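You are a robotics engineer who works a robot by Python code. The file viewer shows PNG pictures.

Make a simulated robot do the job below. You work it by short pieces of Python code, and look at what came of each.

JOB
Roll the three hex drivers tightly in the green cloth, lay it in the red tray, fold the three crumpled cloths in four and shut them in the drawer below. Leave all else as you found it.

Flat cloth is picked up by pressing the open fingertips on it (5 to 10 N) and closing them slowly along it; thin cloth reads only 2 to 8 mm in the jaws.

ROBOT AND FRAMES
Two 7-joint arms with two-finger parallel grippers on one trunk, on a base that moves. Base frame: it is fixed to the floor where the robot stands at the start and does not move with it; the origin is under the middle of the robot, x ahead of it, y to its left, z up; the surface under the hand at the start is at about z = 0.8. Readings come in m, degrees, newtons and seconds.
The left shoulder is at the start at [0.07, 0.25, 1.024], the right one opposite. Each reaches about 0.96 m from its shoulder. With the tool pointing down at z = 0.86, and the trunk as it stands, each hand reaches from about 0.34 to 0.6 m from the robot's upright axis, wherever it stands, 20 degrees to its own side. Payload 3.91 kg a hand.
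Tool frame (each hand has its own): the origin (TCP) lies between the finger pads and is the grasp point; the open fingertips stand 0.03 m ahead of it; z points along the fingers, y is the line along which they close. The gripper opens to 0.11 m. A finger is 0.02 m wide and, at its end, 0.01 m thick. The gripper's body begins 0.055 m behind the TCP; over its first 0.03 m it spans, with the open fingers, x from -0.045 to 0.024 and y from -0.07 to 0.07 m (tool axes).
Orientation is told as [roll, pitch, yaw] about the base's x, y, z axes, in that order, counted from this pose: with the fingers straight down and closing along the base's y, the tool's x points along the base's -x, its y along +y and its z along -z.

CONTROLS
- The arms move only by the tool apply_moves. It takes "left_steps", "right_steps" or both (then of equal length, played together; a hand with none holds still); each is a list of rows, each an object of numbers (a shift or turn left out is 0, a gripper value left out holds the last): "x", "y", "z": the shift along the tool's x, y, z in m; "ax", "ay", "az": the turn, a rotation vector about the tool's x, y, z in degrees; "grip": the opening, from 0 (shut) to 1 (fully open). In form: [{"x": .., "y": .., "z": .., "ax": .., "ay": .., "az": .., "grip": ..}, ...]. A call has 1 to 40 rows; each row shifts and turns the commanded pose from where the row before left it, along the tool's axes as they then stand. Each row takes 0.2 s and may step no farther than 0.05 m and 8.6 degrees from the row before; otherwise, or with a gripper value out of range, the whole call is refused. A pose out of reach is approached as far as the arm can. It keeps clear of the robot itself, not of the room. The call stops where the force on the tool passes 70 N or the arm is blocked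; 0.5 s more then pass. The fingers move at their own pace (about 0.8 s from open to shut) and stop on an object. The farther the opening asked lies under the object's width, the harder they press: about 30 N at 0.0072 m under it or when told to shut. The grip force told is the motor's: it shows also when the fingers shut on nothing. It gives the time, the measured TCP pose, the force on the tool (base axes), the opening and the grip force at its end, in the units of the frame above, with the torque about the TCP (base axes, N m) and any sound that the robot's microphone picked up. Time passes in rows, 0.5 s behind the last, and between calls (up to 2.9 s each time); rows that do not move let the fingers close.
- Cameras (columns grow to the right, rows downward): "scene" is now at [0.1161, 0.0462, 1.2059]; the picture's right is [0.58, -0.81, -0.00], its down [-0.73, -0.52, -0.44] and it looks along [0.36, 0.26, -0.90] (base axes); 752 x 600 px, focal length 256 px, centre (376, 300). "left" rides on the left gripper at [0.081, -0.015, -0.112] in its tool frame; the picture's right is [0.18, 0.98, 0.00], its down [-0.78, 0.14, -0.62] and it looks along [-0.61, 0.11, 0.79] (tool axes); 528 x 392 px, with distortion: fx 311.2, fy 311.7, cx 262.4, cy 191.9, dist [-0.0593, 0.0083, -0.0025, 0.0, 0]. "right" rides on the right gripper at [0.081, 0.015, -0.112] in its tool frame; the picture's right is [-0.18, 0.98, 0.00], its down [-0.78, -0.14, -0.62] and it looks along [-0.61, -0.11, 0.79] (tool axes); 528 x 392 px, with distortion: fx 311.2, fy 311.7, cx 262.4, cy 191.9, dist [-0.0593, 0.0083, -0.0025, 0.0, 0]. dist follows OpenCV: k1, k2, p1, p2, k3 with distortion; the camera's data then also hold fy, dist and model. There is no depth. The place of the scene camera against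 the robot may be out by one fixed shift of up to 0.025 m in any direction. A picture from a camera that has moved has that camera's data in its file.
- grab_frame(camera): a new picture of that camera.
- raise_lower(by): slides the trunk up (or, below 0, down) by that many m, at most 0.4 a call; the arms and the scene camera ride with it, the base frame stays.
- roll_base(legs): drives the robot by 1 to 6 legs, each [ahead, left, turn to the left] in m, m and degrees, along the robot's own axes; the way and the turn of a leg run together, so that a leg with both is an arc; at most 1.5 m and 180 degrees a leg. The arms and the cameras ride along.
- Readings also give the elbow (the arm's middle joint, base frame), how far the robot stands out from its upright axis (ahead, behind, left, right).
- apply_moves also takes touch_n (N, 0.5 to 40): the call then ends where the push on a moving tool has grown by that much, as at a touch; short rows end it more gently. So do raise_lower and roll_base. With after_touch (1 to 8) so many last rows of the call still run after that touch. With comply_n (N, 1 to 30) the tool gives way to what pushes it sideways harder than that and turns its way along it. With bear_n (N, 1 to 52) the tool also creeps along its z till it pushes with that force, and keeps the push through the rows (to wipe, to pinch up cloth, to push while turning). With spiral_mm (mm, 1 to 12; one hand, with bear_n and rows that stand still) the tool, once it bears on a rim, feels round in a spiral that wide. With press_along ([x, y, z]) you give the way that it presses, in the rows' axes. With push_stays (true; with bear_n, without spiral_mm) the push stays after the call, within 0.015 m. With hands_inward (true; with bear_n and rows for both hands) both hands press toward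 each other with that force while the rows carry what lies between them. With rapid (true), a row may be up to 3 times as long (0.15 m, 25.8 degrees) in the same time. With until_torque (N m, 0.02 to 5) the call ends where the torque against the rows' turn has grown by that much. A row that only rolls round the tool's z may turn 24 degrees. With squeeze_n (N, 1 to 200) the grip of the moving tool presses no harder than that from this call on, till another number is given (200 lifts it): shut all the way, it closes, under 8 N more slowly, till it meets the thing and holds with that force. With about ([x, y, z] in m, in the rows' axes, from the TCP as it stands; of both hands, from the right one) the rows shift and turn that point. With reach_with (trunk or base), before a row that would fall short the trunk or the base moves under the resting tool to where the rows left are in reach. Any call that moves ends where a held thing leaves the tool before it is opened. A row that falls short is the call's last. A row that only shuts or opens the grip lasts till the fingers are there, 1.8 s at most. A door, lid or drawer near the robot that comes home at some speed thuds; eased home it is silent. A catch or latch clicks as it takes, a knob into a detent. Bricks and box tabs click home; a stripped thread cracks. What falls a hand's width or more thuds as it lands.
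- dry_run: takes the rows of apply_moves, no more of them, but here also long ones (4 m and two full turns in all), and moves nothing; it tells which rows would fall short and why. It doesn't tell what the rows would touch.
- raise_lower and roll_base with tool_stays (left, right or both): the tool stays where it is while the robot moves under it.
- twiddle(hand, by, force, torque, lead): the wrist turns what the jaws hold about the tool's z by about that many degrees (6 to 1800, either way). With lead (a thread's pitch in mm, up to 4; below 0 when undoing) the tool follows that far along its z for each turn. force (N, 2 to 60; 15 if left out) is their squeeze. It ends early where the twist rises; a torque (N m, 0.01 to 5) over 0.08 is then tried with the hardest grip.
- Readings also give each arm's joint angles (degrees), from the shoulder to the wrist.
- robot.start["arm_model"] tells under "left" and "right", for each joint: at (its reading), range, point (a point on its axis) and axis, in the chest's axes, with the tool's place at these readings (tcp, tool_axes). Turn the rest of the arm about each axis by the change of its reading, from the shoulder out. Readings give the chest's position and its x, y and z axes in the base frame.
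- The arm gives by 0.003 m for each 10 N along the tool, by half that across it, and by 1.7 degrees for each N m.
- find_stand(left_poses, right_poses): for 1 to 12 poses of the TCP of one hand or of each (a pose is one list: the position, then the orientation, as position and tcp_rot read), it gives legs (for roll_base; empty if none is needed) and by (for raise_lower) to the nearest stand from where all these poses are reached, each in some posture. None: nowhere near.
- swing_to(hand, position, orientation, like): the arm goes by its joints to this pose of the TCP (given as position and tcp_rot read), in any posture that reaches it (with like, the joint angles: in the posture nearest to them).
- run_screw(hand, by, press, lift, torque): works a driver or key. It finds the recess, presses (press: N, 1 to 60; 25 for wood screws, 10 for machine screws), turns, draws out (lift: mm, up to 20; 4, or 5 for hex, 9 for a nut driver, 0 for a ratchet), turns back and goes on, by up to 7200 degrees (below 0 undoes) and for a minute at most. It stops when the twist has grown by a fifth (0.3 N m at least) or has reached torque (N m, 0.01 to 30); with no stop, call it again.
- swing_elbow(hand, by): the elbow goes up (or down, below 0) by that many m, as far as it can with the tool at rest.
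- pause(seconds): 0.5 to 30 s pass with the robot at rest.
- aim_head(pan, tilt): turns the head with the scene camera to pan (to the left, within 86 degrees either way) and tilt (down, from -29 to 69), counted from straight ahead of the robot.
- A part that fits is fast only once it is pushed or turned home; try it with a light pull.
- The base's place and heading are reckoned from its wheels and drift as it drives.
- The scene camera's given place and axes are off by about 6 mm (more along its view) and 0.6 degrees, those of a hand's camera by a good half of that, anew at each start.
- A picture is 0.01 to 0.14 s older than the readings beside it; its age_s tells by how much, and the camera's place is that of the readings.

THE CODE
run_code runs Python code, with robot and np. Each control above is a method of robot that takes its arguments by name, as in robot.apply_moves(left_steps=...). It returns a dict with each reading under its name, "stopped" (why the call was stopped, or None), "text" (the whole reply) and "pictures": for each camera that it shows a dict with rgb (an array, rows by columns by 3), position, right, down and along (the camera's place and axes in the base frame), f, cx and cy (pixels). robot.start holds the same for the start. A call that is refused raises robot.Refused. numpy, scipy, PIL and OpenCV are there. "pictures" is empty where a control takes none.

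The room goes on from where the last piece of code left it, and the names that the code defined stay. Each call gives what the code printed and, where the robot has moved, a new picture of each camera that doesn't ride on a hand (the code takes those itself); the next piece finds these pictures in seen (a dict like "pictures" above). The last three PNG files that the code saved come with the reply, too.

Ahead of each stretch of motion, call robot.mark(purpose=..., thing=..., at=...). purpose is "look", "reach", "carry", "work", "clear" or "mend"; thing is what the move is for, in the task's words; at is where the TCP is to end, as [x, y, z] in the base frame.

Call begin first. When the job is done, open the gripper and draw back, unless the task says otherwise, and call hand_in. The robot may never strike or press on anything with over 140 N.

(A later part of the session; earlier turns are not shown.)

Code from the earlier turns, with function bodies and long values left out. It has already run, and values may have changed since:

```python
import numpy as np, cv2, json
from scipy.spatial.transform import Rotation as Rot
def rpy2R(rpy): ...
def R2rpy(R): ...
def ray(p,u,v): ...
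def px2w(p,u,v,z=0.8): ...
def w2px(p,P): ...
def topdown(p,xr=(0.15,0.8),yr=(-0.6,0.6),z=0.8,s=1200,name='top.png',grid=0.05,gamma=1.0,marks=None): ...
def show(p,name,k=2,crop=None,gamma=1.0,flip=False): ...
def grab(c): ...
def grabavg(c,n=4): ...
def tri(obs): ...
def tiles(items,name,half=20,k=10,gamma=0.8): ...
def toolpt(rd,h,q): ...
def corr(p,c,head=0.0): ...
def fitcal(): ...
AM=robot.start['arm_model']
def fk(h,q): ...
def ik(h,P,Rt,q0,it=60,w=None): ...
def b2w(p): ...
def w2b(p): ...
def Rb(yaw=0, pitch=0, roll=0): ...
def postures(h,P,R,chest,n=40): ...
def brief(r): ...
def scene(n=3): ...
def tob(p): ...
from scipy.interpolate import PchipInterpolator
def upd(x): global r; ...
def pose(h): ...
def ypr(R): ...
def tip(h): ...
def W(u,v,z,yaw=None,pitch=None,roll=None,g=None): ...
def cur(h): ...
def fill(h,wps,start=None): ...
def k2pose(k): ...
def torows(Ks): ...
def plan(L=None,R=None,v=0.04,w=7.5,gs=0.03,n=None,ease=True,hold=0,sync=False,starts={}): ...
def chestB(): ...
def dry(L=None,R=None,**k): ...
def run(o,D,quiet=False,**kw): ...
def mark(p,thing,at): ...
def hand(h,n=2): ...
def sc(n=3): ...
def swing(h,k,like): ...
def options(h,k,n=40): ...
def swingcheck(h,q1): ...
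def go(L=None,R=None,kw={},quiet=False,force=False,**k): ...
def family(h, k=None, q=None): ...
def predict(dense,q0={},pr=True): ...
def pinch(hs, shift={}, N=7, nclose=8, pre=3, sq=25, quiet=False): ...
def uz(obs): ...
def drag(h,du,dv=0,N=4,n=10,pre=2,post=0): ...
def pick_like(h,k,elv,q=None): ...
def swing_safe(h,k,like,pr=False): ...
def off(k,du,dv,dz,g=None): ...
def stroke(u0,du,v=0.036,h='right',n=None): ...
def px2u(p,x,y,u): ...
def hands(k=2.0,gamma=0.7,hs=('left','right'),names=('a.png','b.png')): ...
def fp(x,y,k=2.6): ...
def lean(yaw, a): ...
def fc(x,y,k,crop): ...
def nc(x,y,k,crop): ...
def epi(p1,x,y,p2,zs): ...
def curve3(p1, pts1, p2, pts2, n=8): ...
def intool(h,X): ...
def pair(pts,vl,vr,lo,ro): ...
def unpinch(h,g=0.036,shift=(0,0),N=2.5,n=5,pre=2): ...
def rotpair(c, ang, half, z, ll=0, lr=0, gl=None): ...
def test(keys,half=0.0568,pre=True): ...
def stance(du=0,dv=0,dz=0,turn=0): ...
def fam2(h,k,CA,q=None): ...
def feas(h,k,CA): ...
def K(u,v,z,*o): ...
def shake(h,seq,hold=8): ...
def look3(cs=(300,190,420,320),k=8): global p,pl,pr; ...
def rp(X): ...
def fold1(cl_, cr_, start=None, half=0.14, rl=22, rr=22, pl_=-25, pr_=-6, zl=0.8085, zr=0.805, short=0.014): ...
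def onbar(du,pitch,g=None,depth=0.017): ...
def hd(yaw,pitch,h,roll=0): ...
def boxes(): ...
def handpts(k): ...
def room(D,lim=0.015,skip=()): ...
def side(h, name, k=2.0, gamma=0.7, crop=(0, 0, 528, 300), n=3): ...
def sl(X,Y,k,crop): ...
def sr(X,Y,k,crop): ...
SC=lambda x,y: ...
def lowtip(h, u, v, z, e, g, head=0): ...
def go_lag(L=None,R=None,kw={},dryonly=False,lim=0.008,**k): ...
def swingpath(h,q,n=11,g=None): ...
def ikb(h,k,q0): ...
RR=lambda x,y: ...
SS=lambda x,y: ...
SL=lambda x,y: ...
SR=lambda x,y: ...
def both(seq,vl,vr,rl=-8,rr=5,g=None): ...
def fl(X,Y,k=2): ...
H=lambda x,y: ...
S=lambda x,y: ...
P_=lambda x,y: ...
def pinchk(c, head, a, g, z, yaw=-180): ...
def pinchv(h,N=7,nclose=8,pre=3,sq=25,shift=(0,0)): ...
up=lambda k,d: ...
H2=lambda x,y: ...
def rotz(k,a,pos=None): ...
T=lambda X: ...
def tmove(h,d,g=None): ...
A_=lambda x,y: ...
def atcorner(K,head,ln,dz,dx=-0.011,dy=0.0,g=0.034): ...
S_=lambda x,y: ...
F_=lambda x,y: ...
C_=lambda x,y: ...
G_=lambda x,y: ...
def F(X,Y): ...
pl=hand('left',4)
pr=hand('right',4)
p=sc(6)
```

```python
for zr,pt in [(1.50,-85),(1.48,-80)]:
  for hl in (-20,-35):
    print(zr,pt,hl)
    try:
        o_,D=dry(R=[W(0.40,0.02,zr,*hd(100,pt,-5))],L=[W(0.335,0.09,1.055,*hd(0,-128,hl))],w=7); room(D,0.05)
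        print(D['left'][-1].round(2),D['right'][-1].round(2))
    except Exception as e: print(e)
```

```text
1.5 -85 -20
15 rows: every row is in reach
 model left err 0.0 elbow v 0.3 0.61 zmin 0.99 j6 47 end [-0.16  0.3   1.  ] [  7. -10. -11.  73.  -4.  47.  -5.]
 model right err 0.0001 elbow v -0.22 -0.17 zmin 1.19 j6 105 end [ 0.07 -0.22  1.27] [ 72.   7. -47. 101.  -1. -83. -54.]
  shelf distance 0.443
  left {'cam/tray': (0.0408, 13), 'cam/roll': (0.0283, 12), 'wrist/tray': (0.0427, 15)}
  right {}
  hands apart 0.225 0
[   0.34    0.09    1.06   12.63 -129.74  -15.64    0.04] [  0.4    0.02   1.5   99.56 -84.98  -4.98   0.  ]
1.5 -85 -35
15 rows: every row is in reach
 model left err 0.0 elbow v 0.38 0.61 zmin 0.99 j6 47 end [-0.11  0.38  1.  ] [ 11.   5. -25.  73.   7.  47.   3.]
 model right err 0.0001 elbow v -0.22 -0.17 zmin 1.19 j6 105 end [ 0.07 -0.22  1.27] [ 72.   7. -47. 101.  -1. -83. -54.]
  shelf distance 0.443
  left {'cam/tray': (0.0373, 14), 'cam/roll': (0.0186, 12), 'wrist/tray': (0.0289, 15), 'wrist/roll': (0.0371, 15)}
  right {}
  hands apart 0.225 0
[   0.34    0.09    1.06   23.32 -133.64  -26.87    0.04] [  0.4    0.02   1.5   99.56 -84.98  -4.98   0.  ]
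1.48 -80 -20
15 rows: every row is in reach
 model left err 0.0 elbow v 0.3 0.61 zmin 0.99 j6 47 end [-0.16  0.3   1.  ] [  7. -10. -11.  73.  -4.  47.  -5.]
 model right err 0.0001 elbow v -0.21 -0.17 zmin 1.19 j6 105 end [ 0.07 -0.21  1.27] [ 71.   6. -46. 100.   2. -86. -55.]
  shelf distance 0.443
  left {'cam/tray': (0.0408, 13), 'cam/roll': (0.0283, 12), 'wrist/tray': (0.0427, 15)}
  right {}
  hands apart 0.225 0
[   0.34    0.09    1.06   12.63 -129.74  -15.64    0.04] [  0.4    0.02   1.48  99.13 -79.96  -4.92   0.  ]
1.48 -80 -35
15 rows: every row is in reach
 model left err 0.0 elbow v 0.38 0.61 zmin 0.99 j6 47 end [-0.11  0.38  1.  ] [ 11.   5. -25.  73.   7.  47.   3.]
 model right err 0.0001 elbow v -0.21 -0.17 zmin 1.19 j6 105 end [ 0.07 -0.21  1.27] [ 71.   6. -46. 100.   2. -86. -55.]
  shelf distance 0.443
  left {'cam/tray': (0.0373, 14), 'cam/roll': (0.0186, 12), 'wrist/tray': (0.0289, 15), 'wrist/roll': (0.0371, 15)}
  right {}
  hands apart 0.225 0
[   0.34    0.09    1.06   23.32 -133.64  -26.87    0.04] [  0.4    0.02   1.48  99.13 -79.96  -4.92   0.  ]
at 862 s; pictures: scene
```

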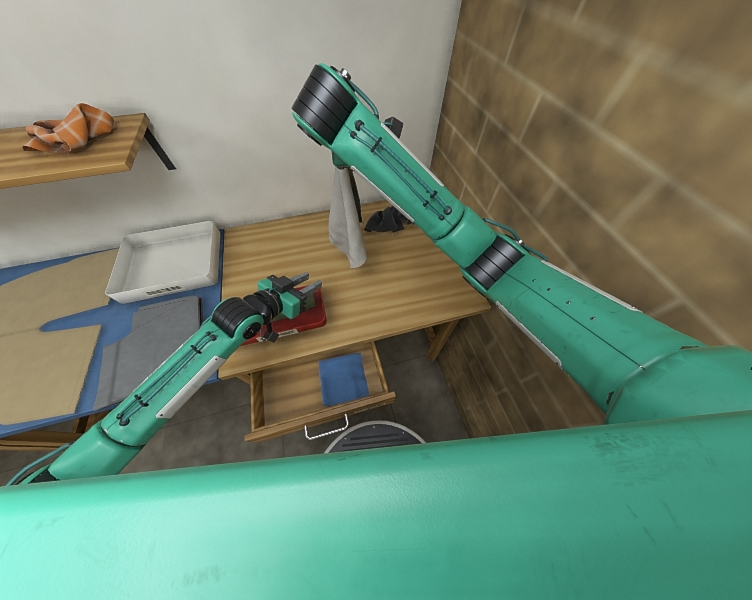

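```python
mark('reach','corner of the white cloth',[0.335,0.09,1.08])
go(R=[W(0.40,0.02,1.53,*hd(100,-85,-5))],L=[W(0.29,0.13,1.055,*hd(0,-97,-35)),W(0.335,0.09,1.08,*hd(0,-128,-20))],w=6,v=0.025,hold=6)
pl=hand('left',1); pr=hand('right',1); p=sc(3)
show(pl,'a.png',k=2,gamma=0.9,flip=True); show(pr,'b.png',k=2,gamma=0.8,flip=True); show(p,'c.png',k=4,gamma=0.9,crop=(250,30,450,300))
```

```text
t=867.2 stop=None base=[-0.2985, 0.1901, -18.6] chest z=1.3853
 left: P[0.3125 0.0978 1.0618] tip[0.3347 0.0896 1.0803] rpy[179.6 -52.  160.4] F[-0.4  0.  -0.3] op=0.0348 gf=0.1 el[-0.16  0.32  0.99] q[  6  -6 -16  78   4  43 -11]
 right: P[0.3706 0.0211 1.5331] tip[0.4004 0.0185 1.5304] rpy[-84.8   9.6  86. ] F[ 1.2 -1.6 -1.2] op=0.0018 gf=30.3 el[ 0.08 -0.21  1.3 ] q[ 75   6 -45 100   1 -84 -55]
  | left joints allow a turn about the tool's z of: [20.0, -220.0]
  | right joints allow a turn about the tool's z of: [90.0, -200.0]
  | stops so far: 1
at 868 s; pictures: scene, a.png, b.png, c.png
```

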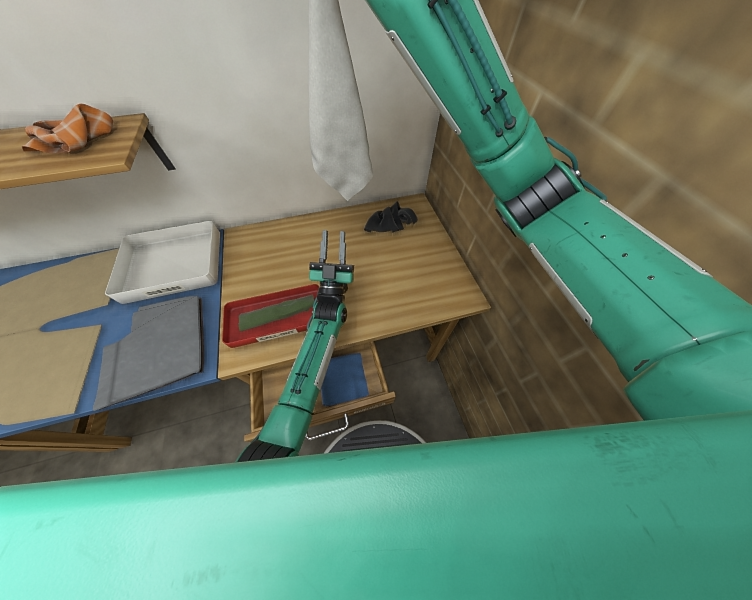

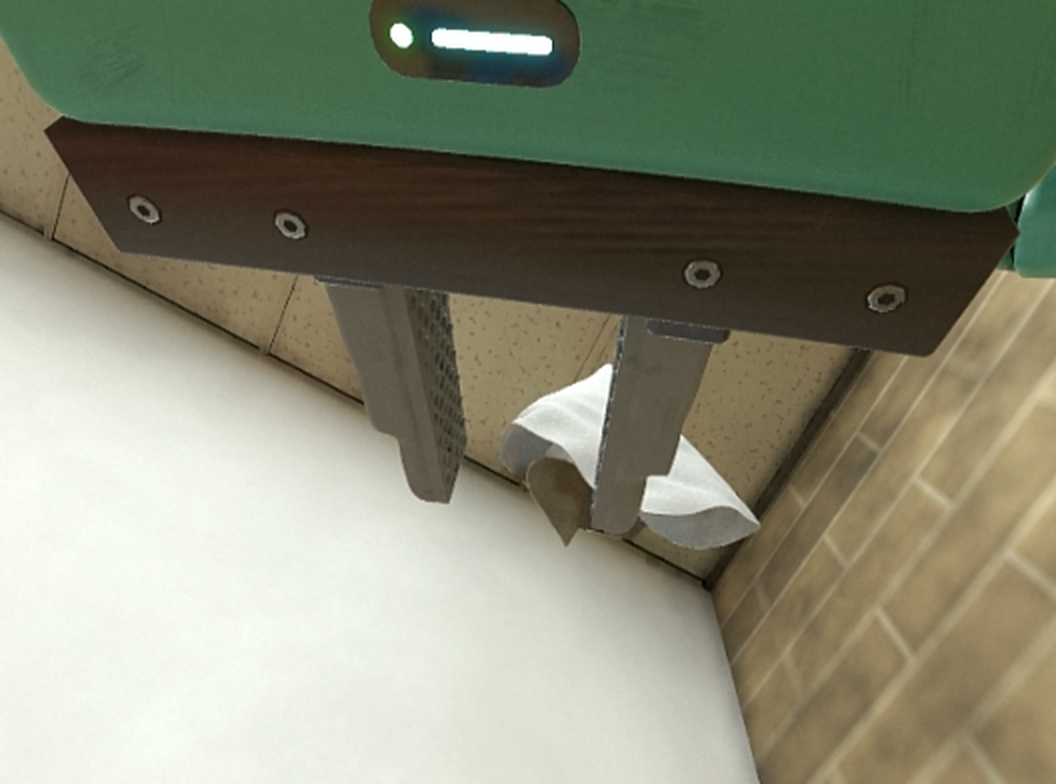

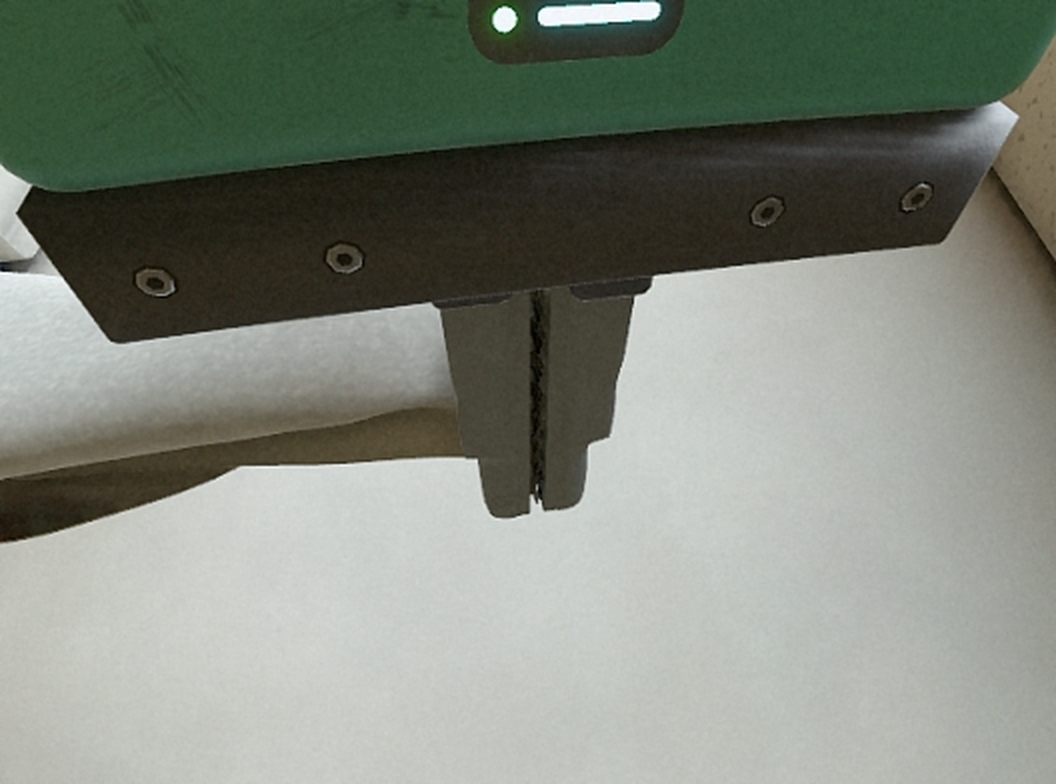

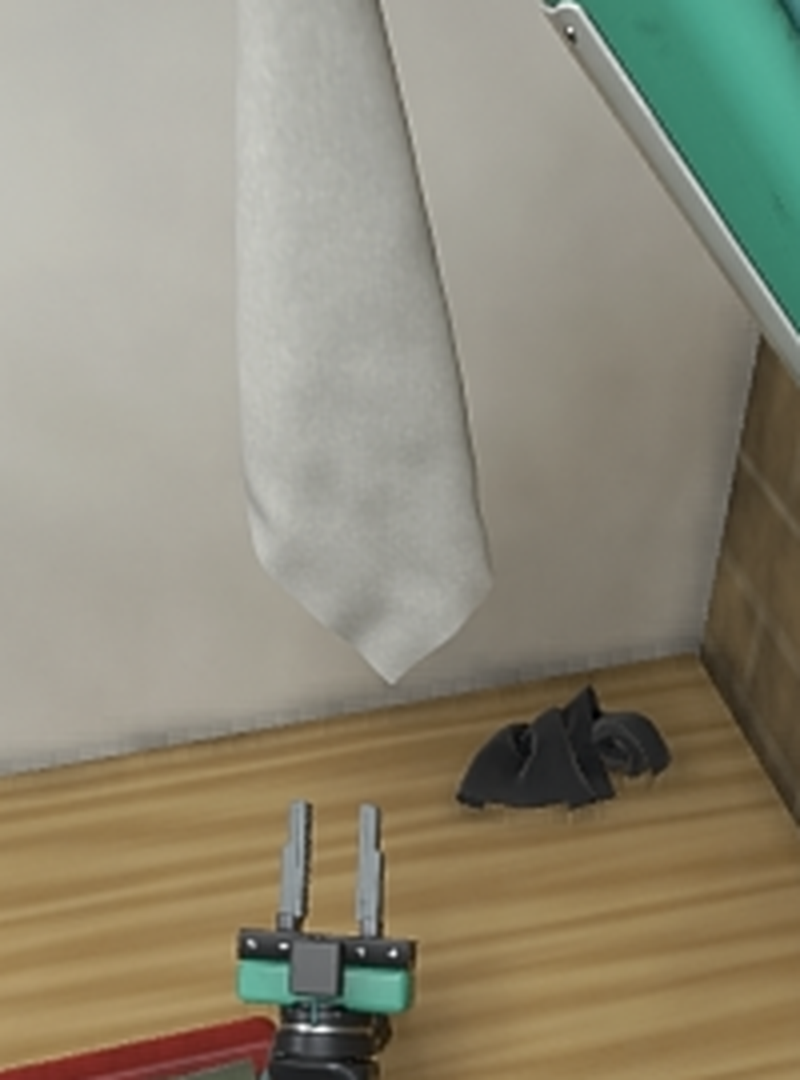

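```python
pl=hand('left',3); p=sc(3); pl2=hand('left',1)
show(pl,'a.png',k=6,gamma=0.9,flip=True,crop=(130,90,300,230)); show(pl2,'b.png',k=6,gamma=0.9,flip=True,crop=(130,90,300,230)); show(p,'c.png',k=8,gamma=0.9,crop=(290,120,390,220))
```

```text
at 868 s; pictures: a.png, b.png, c.png
```

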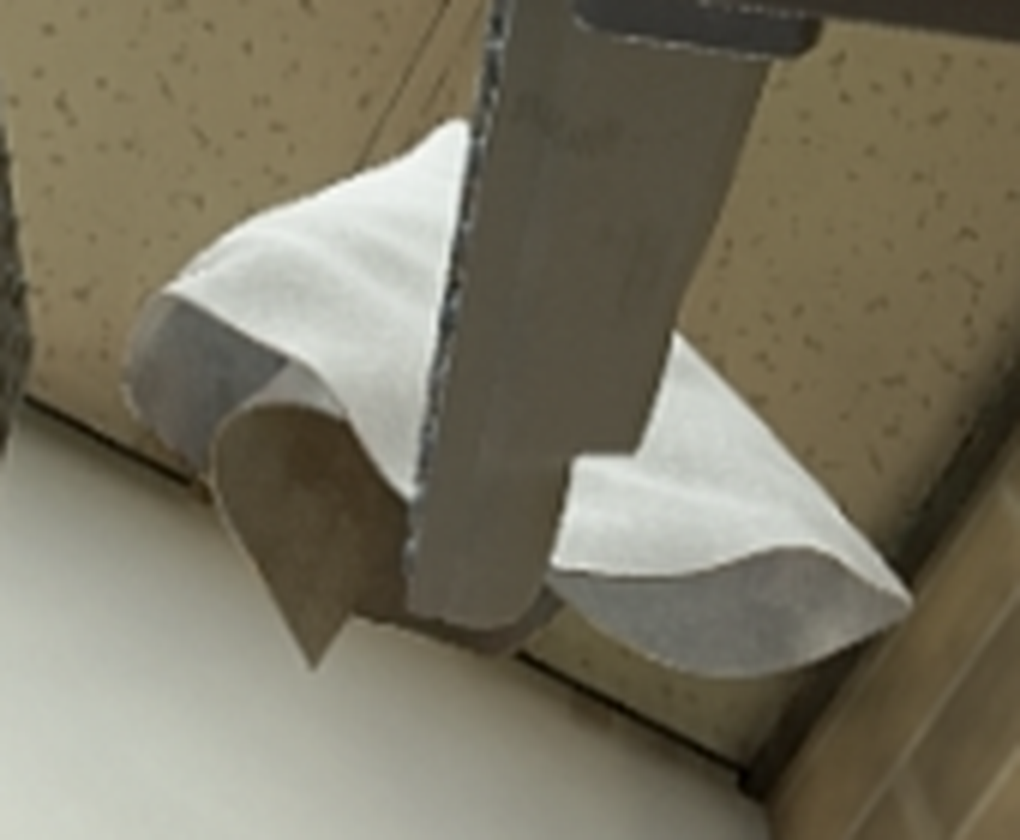

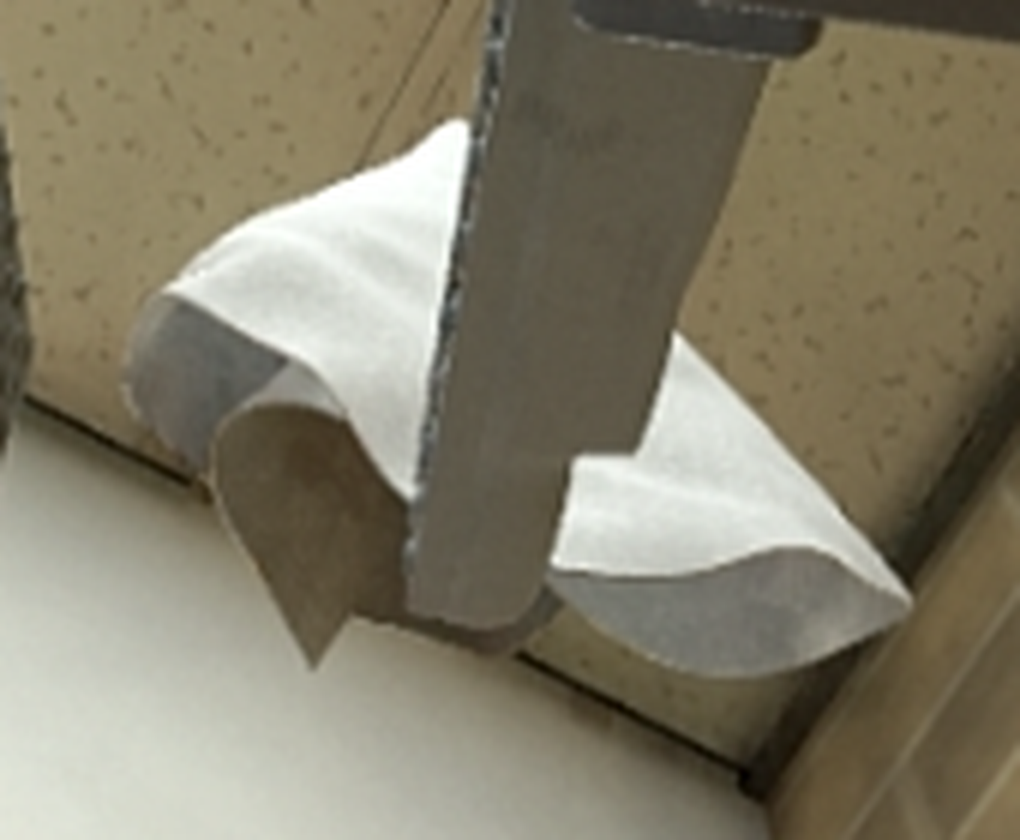

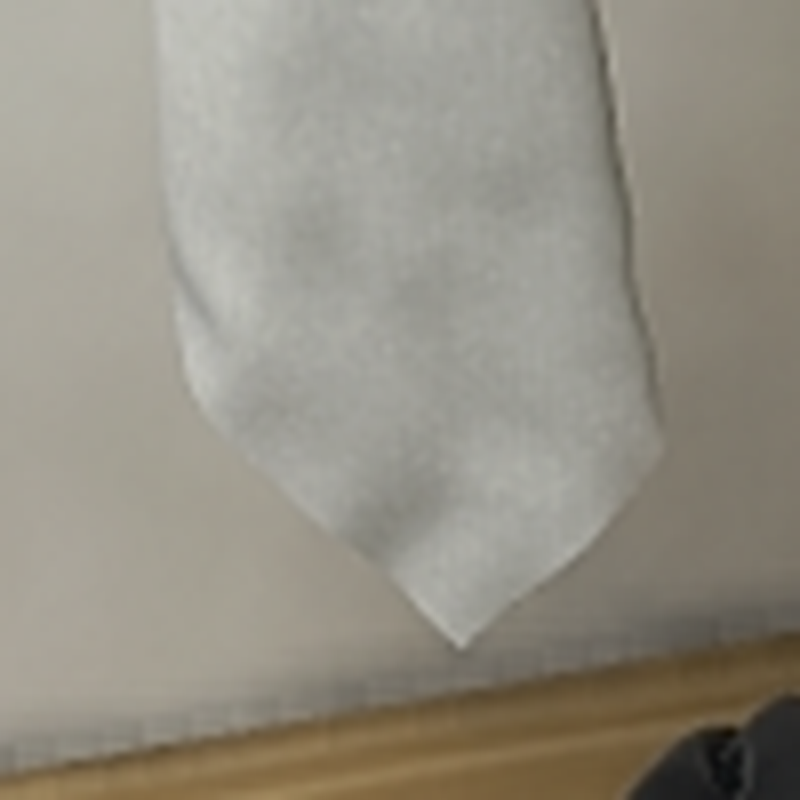

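```python
def cf(X,Y,crop,k): return (crop[2]-(X+0.5)/k-0.5, crop[3]-(Y+0.5)/k-0.5)   # flipped crop -> px
def cn(X,Y,crop,k): return (crop[0]+(X+0.5)/k-0.5, crop[1]+(Y+0.5)/k-0.5)
A=lambda X,Y: cf(X,Y,(130,90,300,230),6); C_=lambda X,Y: cn(X,Y,(290,120,390,220),8)
for a,c in [((460,555),(462,650)),((910,602),(663,450)),((165,295),(205,410)),((310,370),(340,535)),((410,495),(400,580)),((690,572),(575,558)),((560,572),(510,610))]:
    X,e=tri([(pl,*A(*a)),(p,*C_(*c))]); print(X.round(3),e)
print(curve3(pl,[A(*q) for q in [(165,295),(310,370),(410,495)]],p,[C_(*q) for q in [(185,370),(205,410),(340,535),(400,580),(462,650)]],5).round(3))
print(curve3(pl,[A(*q) for q in [(560,572),(690,572),(800,545),(910,602)]],p,[C_(*q) for q in [(462,650),(510,610),(575,558),(663,450)]],5).round(3))
```

```text
[0.354 0.05  1.145] [array([-9. , -2.8]), array([-2.8, -0.2])]
[ 0.35  -0.019  1.201] [array([-1.8, -0.3]), array([-0.7, -0.2])]
[0.368 0.105 1.222] [array([-0.8, -0.4]), array([-0.4,  0.1])]
[0.356 0.077 1.187] [array([-3.7, -1.5]), array([-1.5,  0.1])]
[0.359 0.06  1.168] [array([-2.4, -0.8]), array([-0.9, -0. ])]
[0.351 0.014 1.174] [array([-9.7, -2.2]), array([-3.3, -0.7])]
[0.354 0.034 1.157] [array([-9.6, -2.6]), array([-3.1, -0.4])]
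[[0.37  0.106 1.229 0.017]
 [0.364 0.092 1.209 0.063]
 [0.359 0.08  1.195 0.08 ]
 [0.36  0.071 1.182 0.063]
 [0.36  0.062 1.171 0.033]]
[[ 0.351  0.044  1.146  0.674]
 [ 0.349  0.032  1.155  0.027]
 [ 0.345  0.02   1.166  0.018]
 [ 0.344  0.005  1.179  0.008]
 [ 0.348 -0.015  1.196  0.021]]
at 868 s; pictures: none, as the robot has not moved
```

```python
K=np.array([0.353,0.047,1.147])
w1=W(0.352,0.085,1.095,*hd(0,-126,-60)); w2=atcorner(K,-102,-125,-0.018)
o_,D=dry(L=[w1,w2],w=7); room(D,0.05); print(np.round(w2,3))
```

```text
Traceback (most recent call last):
  File "code361", line 3, in <module>
    o_,D=dry(L=[w1,w2],w=7); room(D,0.05); print(np.round(w2,3))
         ~~~^^^^^^^^^^^^^^^
  File "code9", line 70, in dry
    o,D=plan(L,R,**k); print(len(list(o.values())[0]),'rows:',robot.dry_run(**o)['text']); predict(D); return o,D
                                                              ~~~~~~~~~~~~~^^^^^
Refused: the rows must be a list of 1 to 40 entries
at 868 s; pictures: none, as the robot has not moved
```

```python
from scipy.spatial.transform import RotationSpline
def planq(L=None,R=None,v=0.04,w=7.5,gs=0.03,hold=0,sync=False,starts={},ease=True):
    Ks={h:fill(h,x,starts.get(h)) for h,x in (('left',L),('right',R)) if x}
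    def seg(K):
        o=[]
        for a,b in zip(K[:-1],K[1:]):
            Pa,Ra=k2pose(a); Pb,Rb_=k2pose(b)
            o.append(max(np.linalg.norm(Pb-Pa)/v,np.degrees(Rot.from_matrix(Ra.T@Rb_).magnitude())/w,abs(b[6]-a[6])/gs,0.05))
        return np.array(o)
    sg={h:seg(K) for h,K in Ks.items()}
    if sync and len(sg)==2: m=np.maximum(sg['left'],sg['right']); sg={h:m for h in sg}
    N=int(np.ceil(max(s.sum() for s in sg.values())+(1.5 if ease else 0)))
    while N<=60:
        wt=np.minimum(1,np.minimum(np.arange(1,N+1),np.arange(N,0,-1))/2.5) if (ease and N>=4) else np.ones(N)
        t=np.clip(np.concatenate([[0],np.cumsum(wt)/wt.sum()]),0,1); out={}; dense={}; ok=True
        for h,K in Ks.items():
            s=np.concatenate([[0],np.cumsum(sg[h])])/sg[h].sum(); s[-1]=1
            D=PchipInterpolator(s,K)(t)
            Q=Rot.from_matrix(np.array([k2pose(k)[1] for k in K])).as_quat()
            for i in range(1,len(Q)):
                if Q[i]@Q[i-1]<0: Q[i]*=-1
            Rs=Rot.from_quat(PchipInterpolator(s,Q)(t)).as_matrix()
            for i in range(len(D)): D[i,3:6]=ypr(Rs[i])
            D[-1,3:6]=K[-1,3:6]
            if hold: D=np.concatenate([D,np.repeat(D[-1:],hold,0)])
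            rows=torows(D); out[h+'_steps']=rows; dense[h]=D
            for x in rows:
                if np.linalg.norm([x['x'],x['y'],x['z']])>0.0495 or np.linalg.norm([x['ax'],x['ay'],x['az']])>8.5: ok=False
        if ok: return out,dense
        N+=1
def dryq(L=None,R=None,lim=0.03,**k):
    o,D=planq(L,R,**k); print(len(list(o.values())[0]),'rows:',robot.dry_run(**o)['text']); predict(D); room(D,lim); return o,D
def goq(L=None,R=None,kw={},**k):
    o,D=planq(L,R,**k); t=robot.dry_run(**o)['text']
    if not t.startswith('every row'): raise Exception('DRY: '+t)
    if predict(D,pr=False)['bad']: predict(D); raise Exception('GUARD')
    return run(o,D,**kw)
o_,D=dryq(L=[w1,w2],w=7); print(np.round(w2,3))
```

```text
14 rows: every row is in reach
 model left err 0.0 elbow v 0.32 0.47 zmin 0.99 j6 82 end [0.09 0.43 1.13] [ 47.  18. -57.  48.  -1.  82.  64.]
  shelf distance 0.326
  left {}
[  0.357   0.068   1.146 110.334 163.462 -53.25    0.034]
at 868 s; pictures: scene
```

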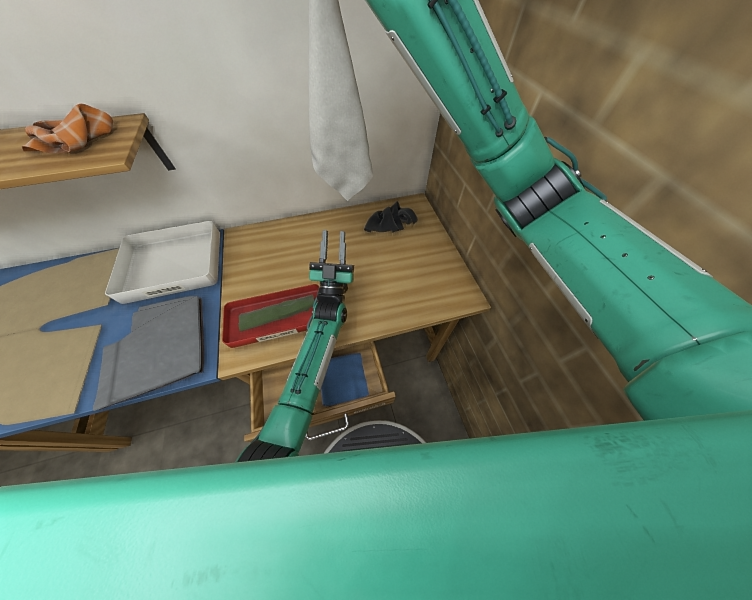

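```python
mark('reach','corner of the white cloth',list(w2[:3]))
goq(L=[w1,w2],w=7,hold=1)
plA=pl; pl=hand('left',3); p=sc(3)
show(pl,'a.png',k=4,gamma=0.9,flip=True,crop=(130,40,390,260)); show(p,'c.png',k=8,gamma=0.9,crop=(280,130,390,240))
print(intool('left',K).round(4))
```

```text
t=871.7 stop=None base=[-0.2985, 0.1901, -18.6] chest z=1.3854
 left: P[0.3635 0.0915 1.1281] tip[0.3583 0.0675 1.1454] rpy[179.9 -54.9  77.9] F[-1.1 -0.3 -0.6] op=0.0348 gf=0.1 el[0.09 0.43 1.13] q[ 47  18 -56  50  -1  81  64]
 right: P[0.3709 0.022  1.5332] tip[0.4006 0.0195 1.5305] rpy[-84.8   9.7  86. ] F[ 0.8 -1.8 -0.9] op=0.0018 gf=30.3 el[ 0.08 -0.21  1.3 ] q[ 75   6 -45 100   1 -85 -55]
  | left joints allow a turn about the tool's z of: [260.0, -120.0]
  | stops so far: 1
[ 0.0108 -0.0008  0.0182]
at 872 s; pictures: scene, a.png, c.png
```

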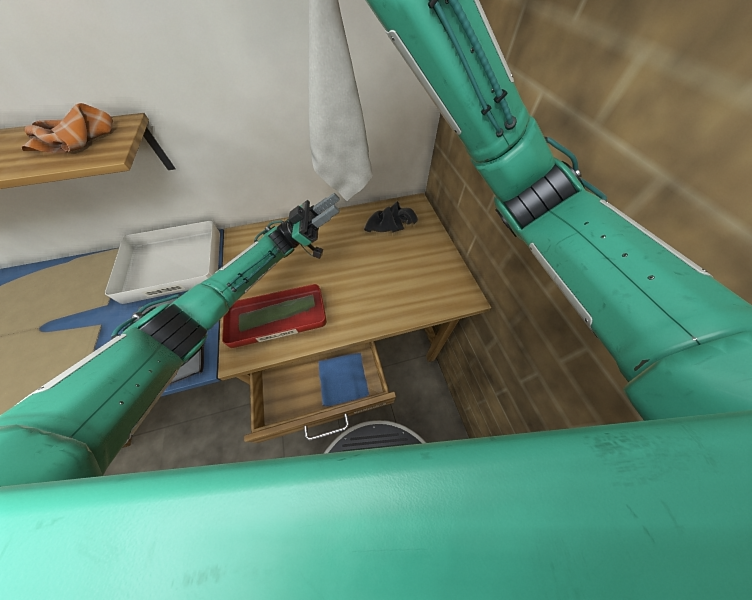

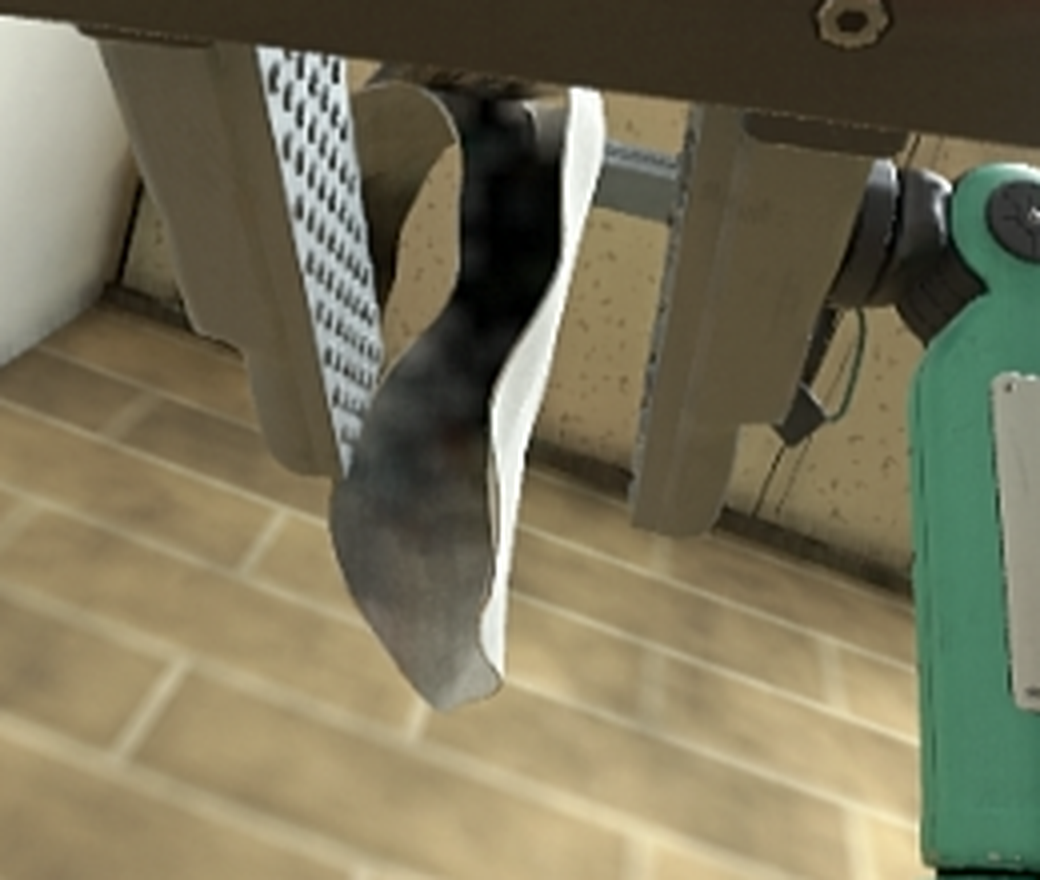

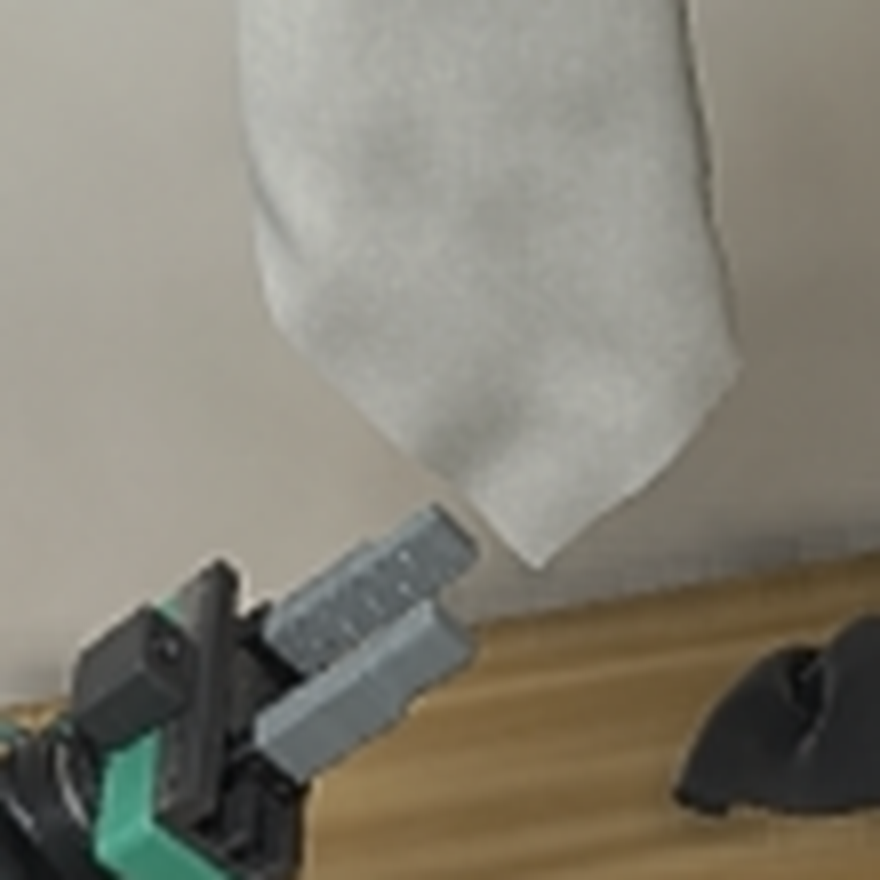

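```python
cs=(280,130,390,240)
Xc,e=tri([(pl,*cf(484,620,(130,40,390,260),4)),(p,*cn(540,570,cs,8))]); print(Xc.round(4),e,intool('left',Xc).round(4))
P,R=pose('left')
for s in (-1,1):
    for x in (-0.01,0.01):
        X=P+R@np.array([x,s*0.0174,0.03]); a=w2px(p,X); print(s,x,((a-cs[:2]+0.5)*8).round())
```

```text
[0.3528 0.0433 1.1439] [array([0.3, 1.7]), array([0.3, 0.2])] [ 0.0154 -0.0003  0.0195]
-1 -0.01 [437. 586.]
-1 0.01 [483. 630.]
1 -0.01 [440. 512.]
1 0.01 [484. 557.]
at 872 s; pictures: none, as the robot has not moved
```

```python
a=tmove('left',(0.0055,0,0.0375),0.032); b=list(a); b[6]=0.0
mark('reach','corner of the white cloth',a[:3])
goq(L=[a,b],v=0.015,gs=0.009,hold=3,kw=dict(squeeze_n=200))
pl=hand('left',3); p=sc(3)
show(pl,'a.png',k=4,gamma=0.9,flip=True,crop=(130,40,390,260)); show(p,'c.png',k=8,gamma=0.9,crop=(280,130,390,240))
```

```text
t=875.0 stop=None base=[-0.2985, 0.1901, -18.6] chest z=1.3854
 left: P[0.3555 0.0586 1.1459] tip[0.3505 0.0347 1.1633] rpy[-179.7  -54.6   77.9] F[-0.6  0.  -0.3] op=0.0018 gf=30.0 el[0.09 0.42 1.13] q[ 47  17 -56  53  -2  76  64]
 right: P[0.3709 0.022  1.5332] tip[0.4006 0.0195 1.5305] rpy[-84.8   9.7  86. ] F[ 0.6 -1.8 -0.9] op=0.0018 gf=30.4 el[ 0.08 -0.21  1.3 ] q[ 75   6 -45 100   1 -85 -55]
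  | left joints allow a turn about the tool's z of: [260.0, -120.0]
  | stops so far: 1
at 876 s; pictures: scene, a.png, c.png
```

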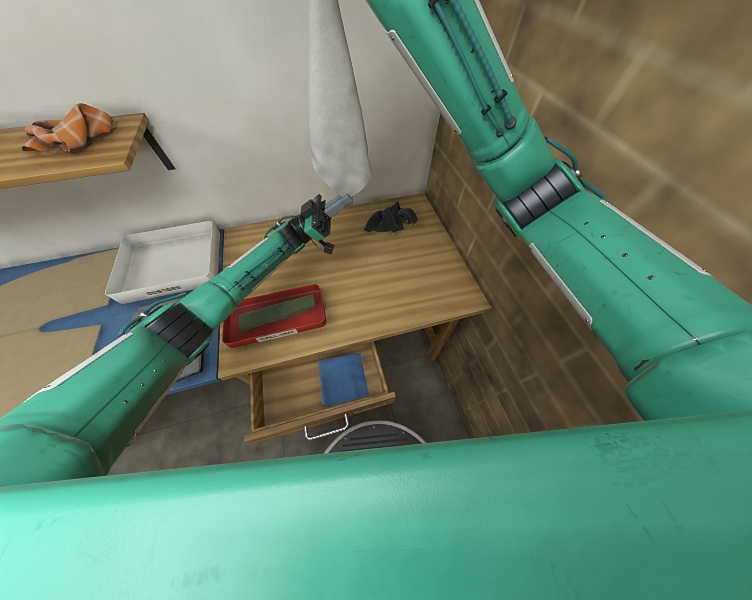

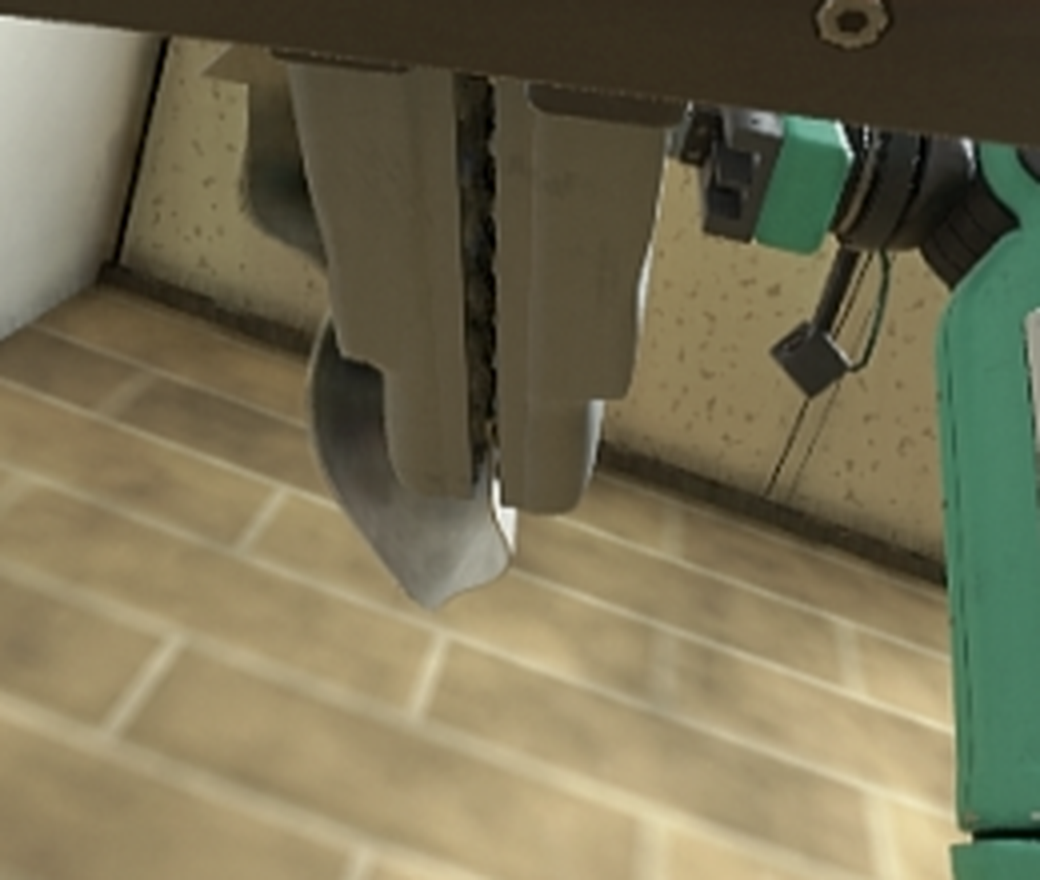

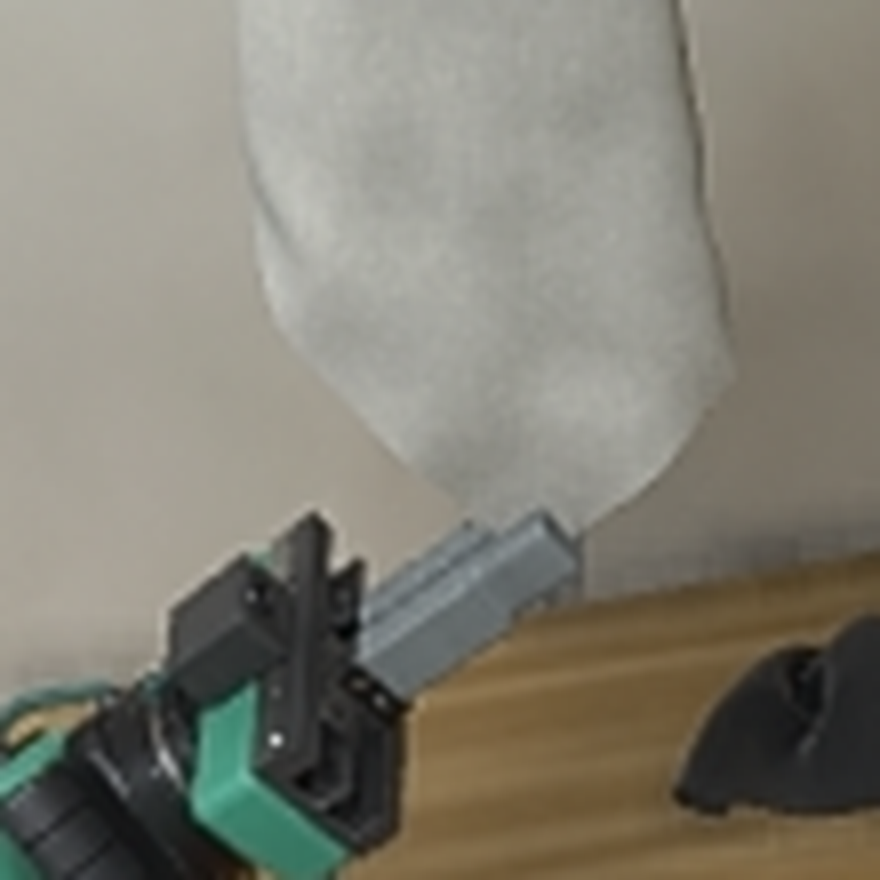

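```python
Lw=[W(0.35,0.10,1.165,*hd(0,-80,-92)),W(0.35,0.14,1.18,*hd(-15,-35,-85)),W(0.35,0.12,1.205,-135,-22,-20),W(0.35,0.07,1.22,-175,-35,-15)]
Rw=[W(0.39,-0.09,1.42,*hd(97,-80,-15)),W(0.37,-0.135,1.25,*hd(95,-75,-20)),W(0.35,-0.12,1.09,*hd(85,-70,-12)),W(0.335,-0.065,0.975,*hd(70,-66,0))]
o_,D=dryq(Lw,Rw,w=7,v=0.035,sync=True,lim=0.04)
print(np.linalg.norm(D['left'][:,:3]-D['right'][:,:3],axis=1).round(3))
```

```text
29 rows: every row is in reach
 model left err 0.0002 elbow v 0.42 0.6 zmin 1.13 j6 77 end [0.14 0.45 1.56] [ 120.   22. -126.  105. -110.   46.  105.]
 model right err 0.0001 elbow v -0.31 -0.21 zmin 1.04 j6 87 end [-0.17 -0.28  1.04] [ 23.  22. -48.  97. -17. -47. -15.]
 GUARD ['right elbow at wall']
  shelf distance 0.245
  left {}
  right {}
  hands apart 0.177 27
[0.371 0.367 0.359 0.35  0.343 0.336 0.33  0.324 0.318 0.311 0.305 0.299
 0.295 0.291 0.286 0.28  0.274 0.269 0.265 0.264 0.263 0.265 0.267 0.269
 0.27  0.272 0.273 0.276 0.278 0.28 ]
at 876 s; pictures: scene
```

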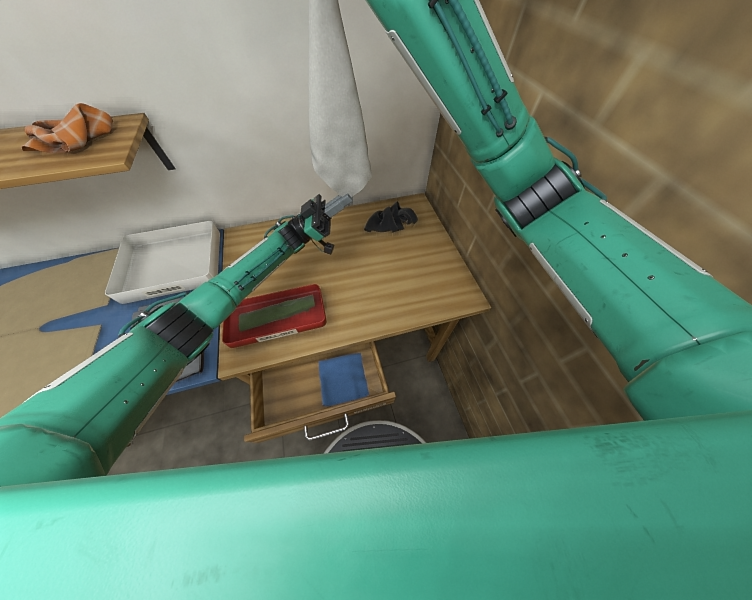

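```python
Lw=[W(0.35,0.13,1.165,*hd(0,-80,-92)),W(0.35,0.19,1.18,*hd(-15,-35,-85)),W(0.35,0.17,1.205,-135,-22,-20),W(0.35,0.10,1.22,-175,-35,-15)]
for hs in [(-20,-30,-25,-10),(-25,-38,-35,-20)]:
    Rw=[W(0.40,-0.05,1.42,*hd(97,-80,hs[0])),W(0.39,-0.08,1.25,*hd(95,-78,hs[1])),W(0.37,-0.07,1.09,*hd(85,-74,hs[2])),W(0.345,-0.02,0.975,*hd(70,-68,hs[3]))]
    o_,D=dryq(Lw,Rw,w=7,v=0.035,sync=True,lim=0.04)
print(np.linalg.norm(D['left'][:,:3]-D['right'][:,:3],axis=1).round(3))
```

```text
29 rows: every row is in reach
 model left err 0.0002 elbow v 0.42 0.62 zmin 1.13 j6 77 end [0.15 0.5  1.52] [ 114.   30. -118.  108. -113.   53.  100.]
 model right err 0.0001 elbow v -0.25 -0.21 zmin 1.05 j6 93 end [-0.12 -0.24  1.05] [ 29.  16. -59.  92. -29. -60.   2.]
  shelf distance 0.22
  left {}
  right {}
  hands apart 0.137 17
29 rows: every row is in reach
 model left err 0.0002 elbow v 0.42 0.62 zmin 1.13 j6 77 end [0.15 0.5  1.52] [ 114.   30. -118.  108. -113.   53.  100.]
 model right err 0.0001 elbow v -0.22 -0.21 zmin 1.05 j6 98 end [-0.1  -0.22  1.05] [ 31.  12. -61.  88. -33. -71.   8.]
  shelf distance 0.22
  left {}
  right {}
  hands apart 0.103 17
[0.371 0.367 0.359 0.35  0.341 0.334 0.326 0.32  0.313 0.306 0.3   0.296
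 0.292 0.288 0.284 0.277 0.272 0.267 0.264 0.263 0.263 0.265 0.268 0.269
 0.269 0.268 0.268 0.269 0.271 0.273]
at 876 s; pictures: scene
```

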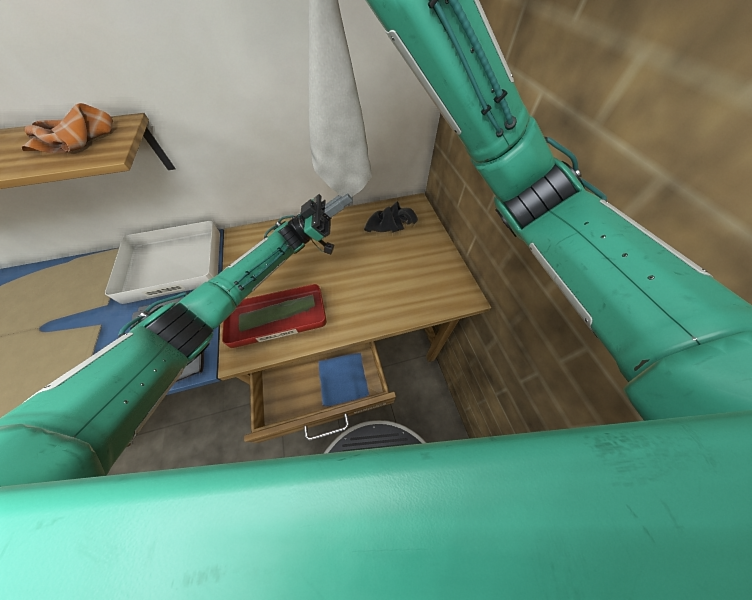

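```python
Rw=[W(0.40,-0.05,1.42,*hd(97,-80,-22)),W(0.39,-0.08,1.25,*hd(95,-78,-32)),W(0.37,-0.07,1.085,*hd(85,-74,-28)),W(0.345,-0.01,0.955,*hd(70,-68,-12))]
mark('carry','white cloth',[0.35,0.10,1.22])
goq(Lw,Rw,w=7,v=0.035,sync=True)
p=sc(2); show(p,'c.png',k=4,gamma=0.9,crop=(240,120,440,330))
o_,D=dryq(R=[W(0.345,-0.01,0.955,*hd(70,-68,-12),0.03),W(0.29,-0.025,0.97,*hd(45,-67,-4),0.036),W(0.22,-0.02,0.99,*hd(0,-66,8),0.036)],gs=0.015)
```

```text
t=882.5 stop=None base=[-0.2985, 0.1901, -18.6] chest z=1.3849
 left: P[0.3333 0.1074 1.2439] tip[0.3501 0.0996 1.2203] rpy[  18.4   34.  -174.3] F[ 0.1 -0.2 -0.3] op=0.0018 gf=30.4 el[0.15 0.5  1.52] q[ 113   30 -117  108 -114   54  100]
 right: P[ 0.3185 -0.0048  0.9666] tip[ 0.3457 -0.0106  0.9554] rpy[-66.8 -18.2  70.3] F[ 1.  -1.3 -0.9] op=0.0018 gf=30.5 el[-0.12 -0.23  1.05] q[ 29  14 -60  88 -32 -62   5]
  | left joints allow a turn about the tool's z of: [280.0, -80.0]
  | right joints allow a turn about the tool's z of: [120.0, -240.0]
  | stops so far: 1
14 rows: every row is in reach
 model right err 0.0002 elbow v -0.27 -0.23 zmin 1.01 j6 61 end [-0.27 -0.26  1.01] [  6.  23. -42. 115. -17. -47.  41.]
 GUARD ['right elbow at wall']
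  right {}
at 883 s; pictures: scene, c.png
```

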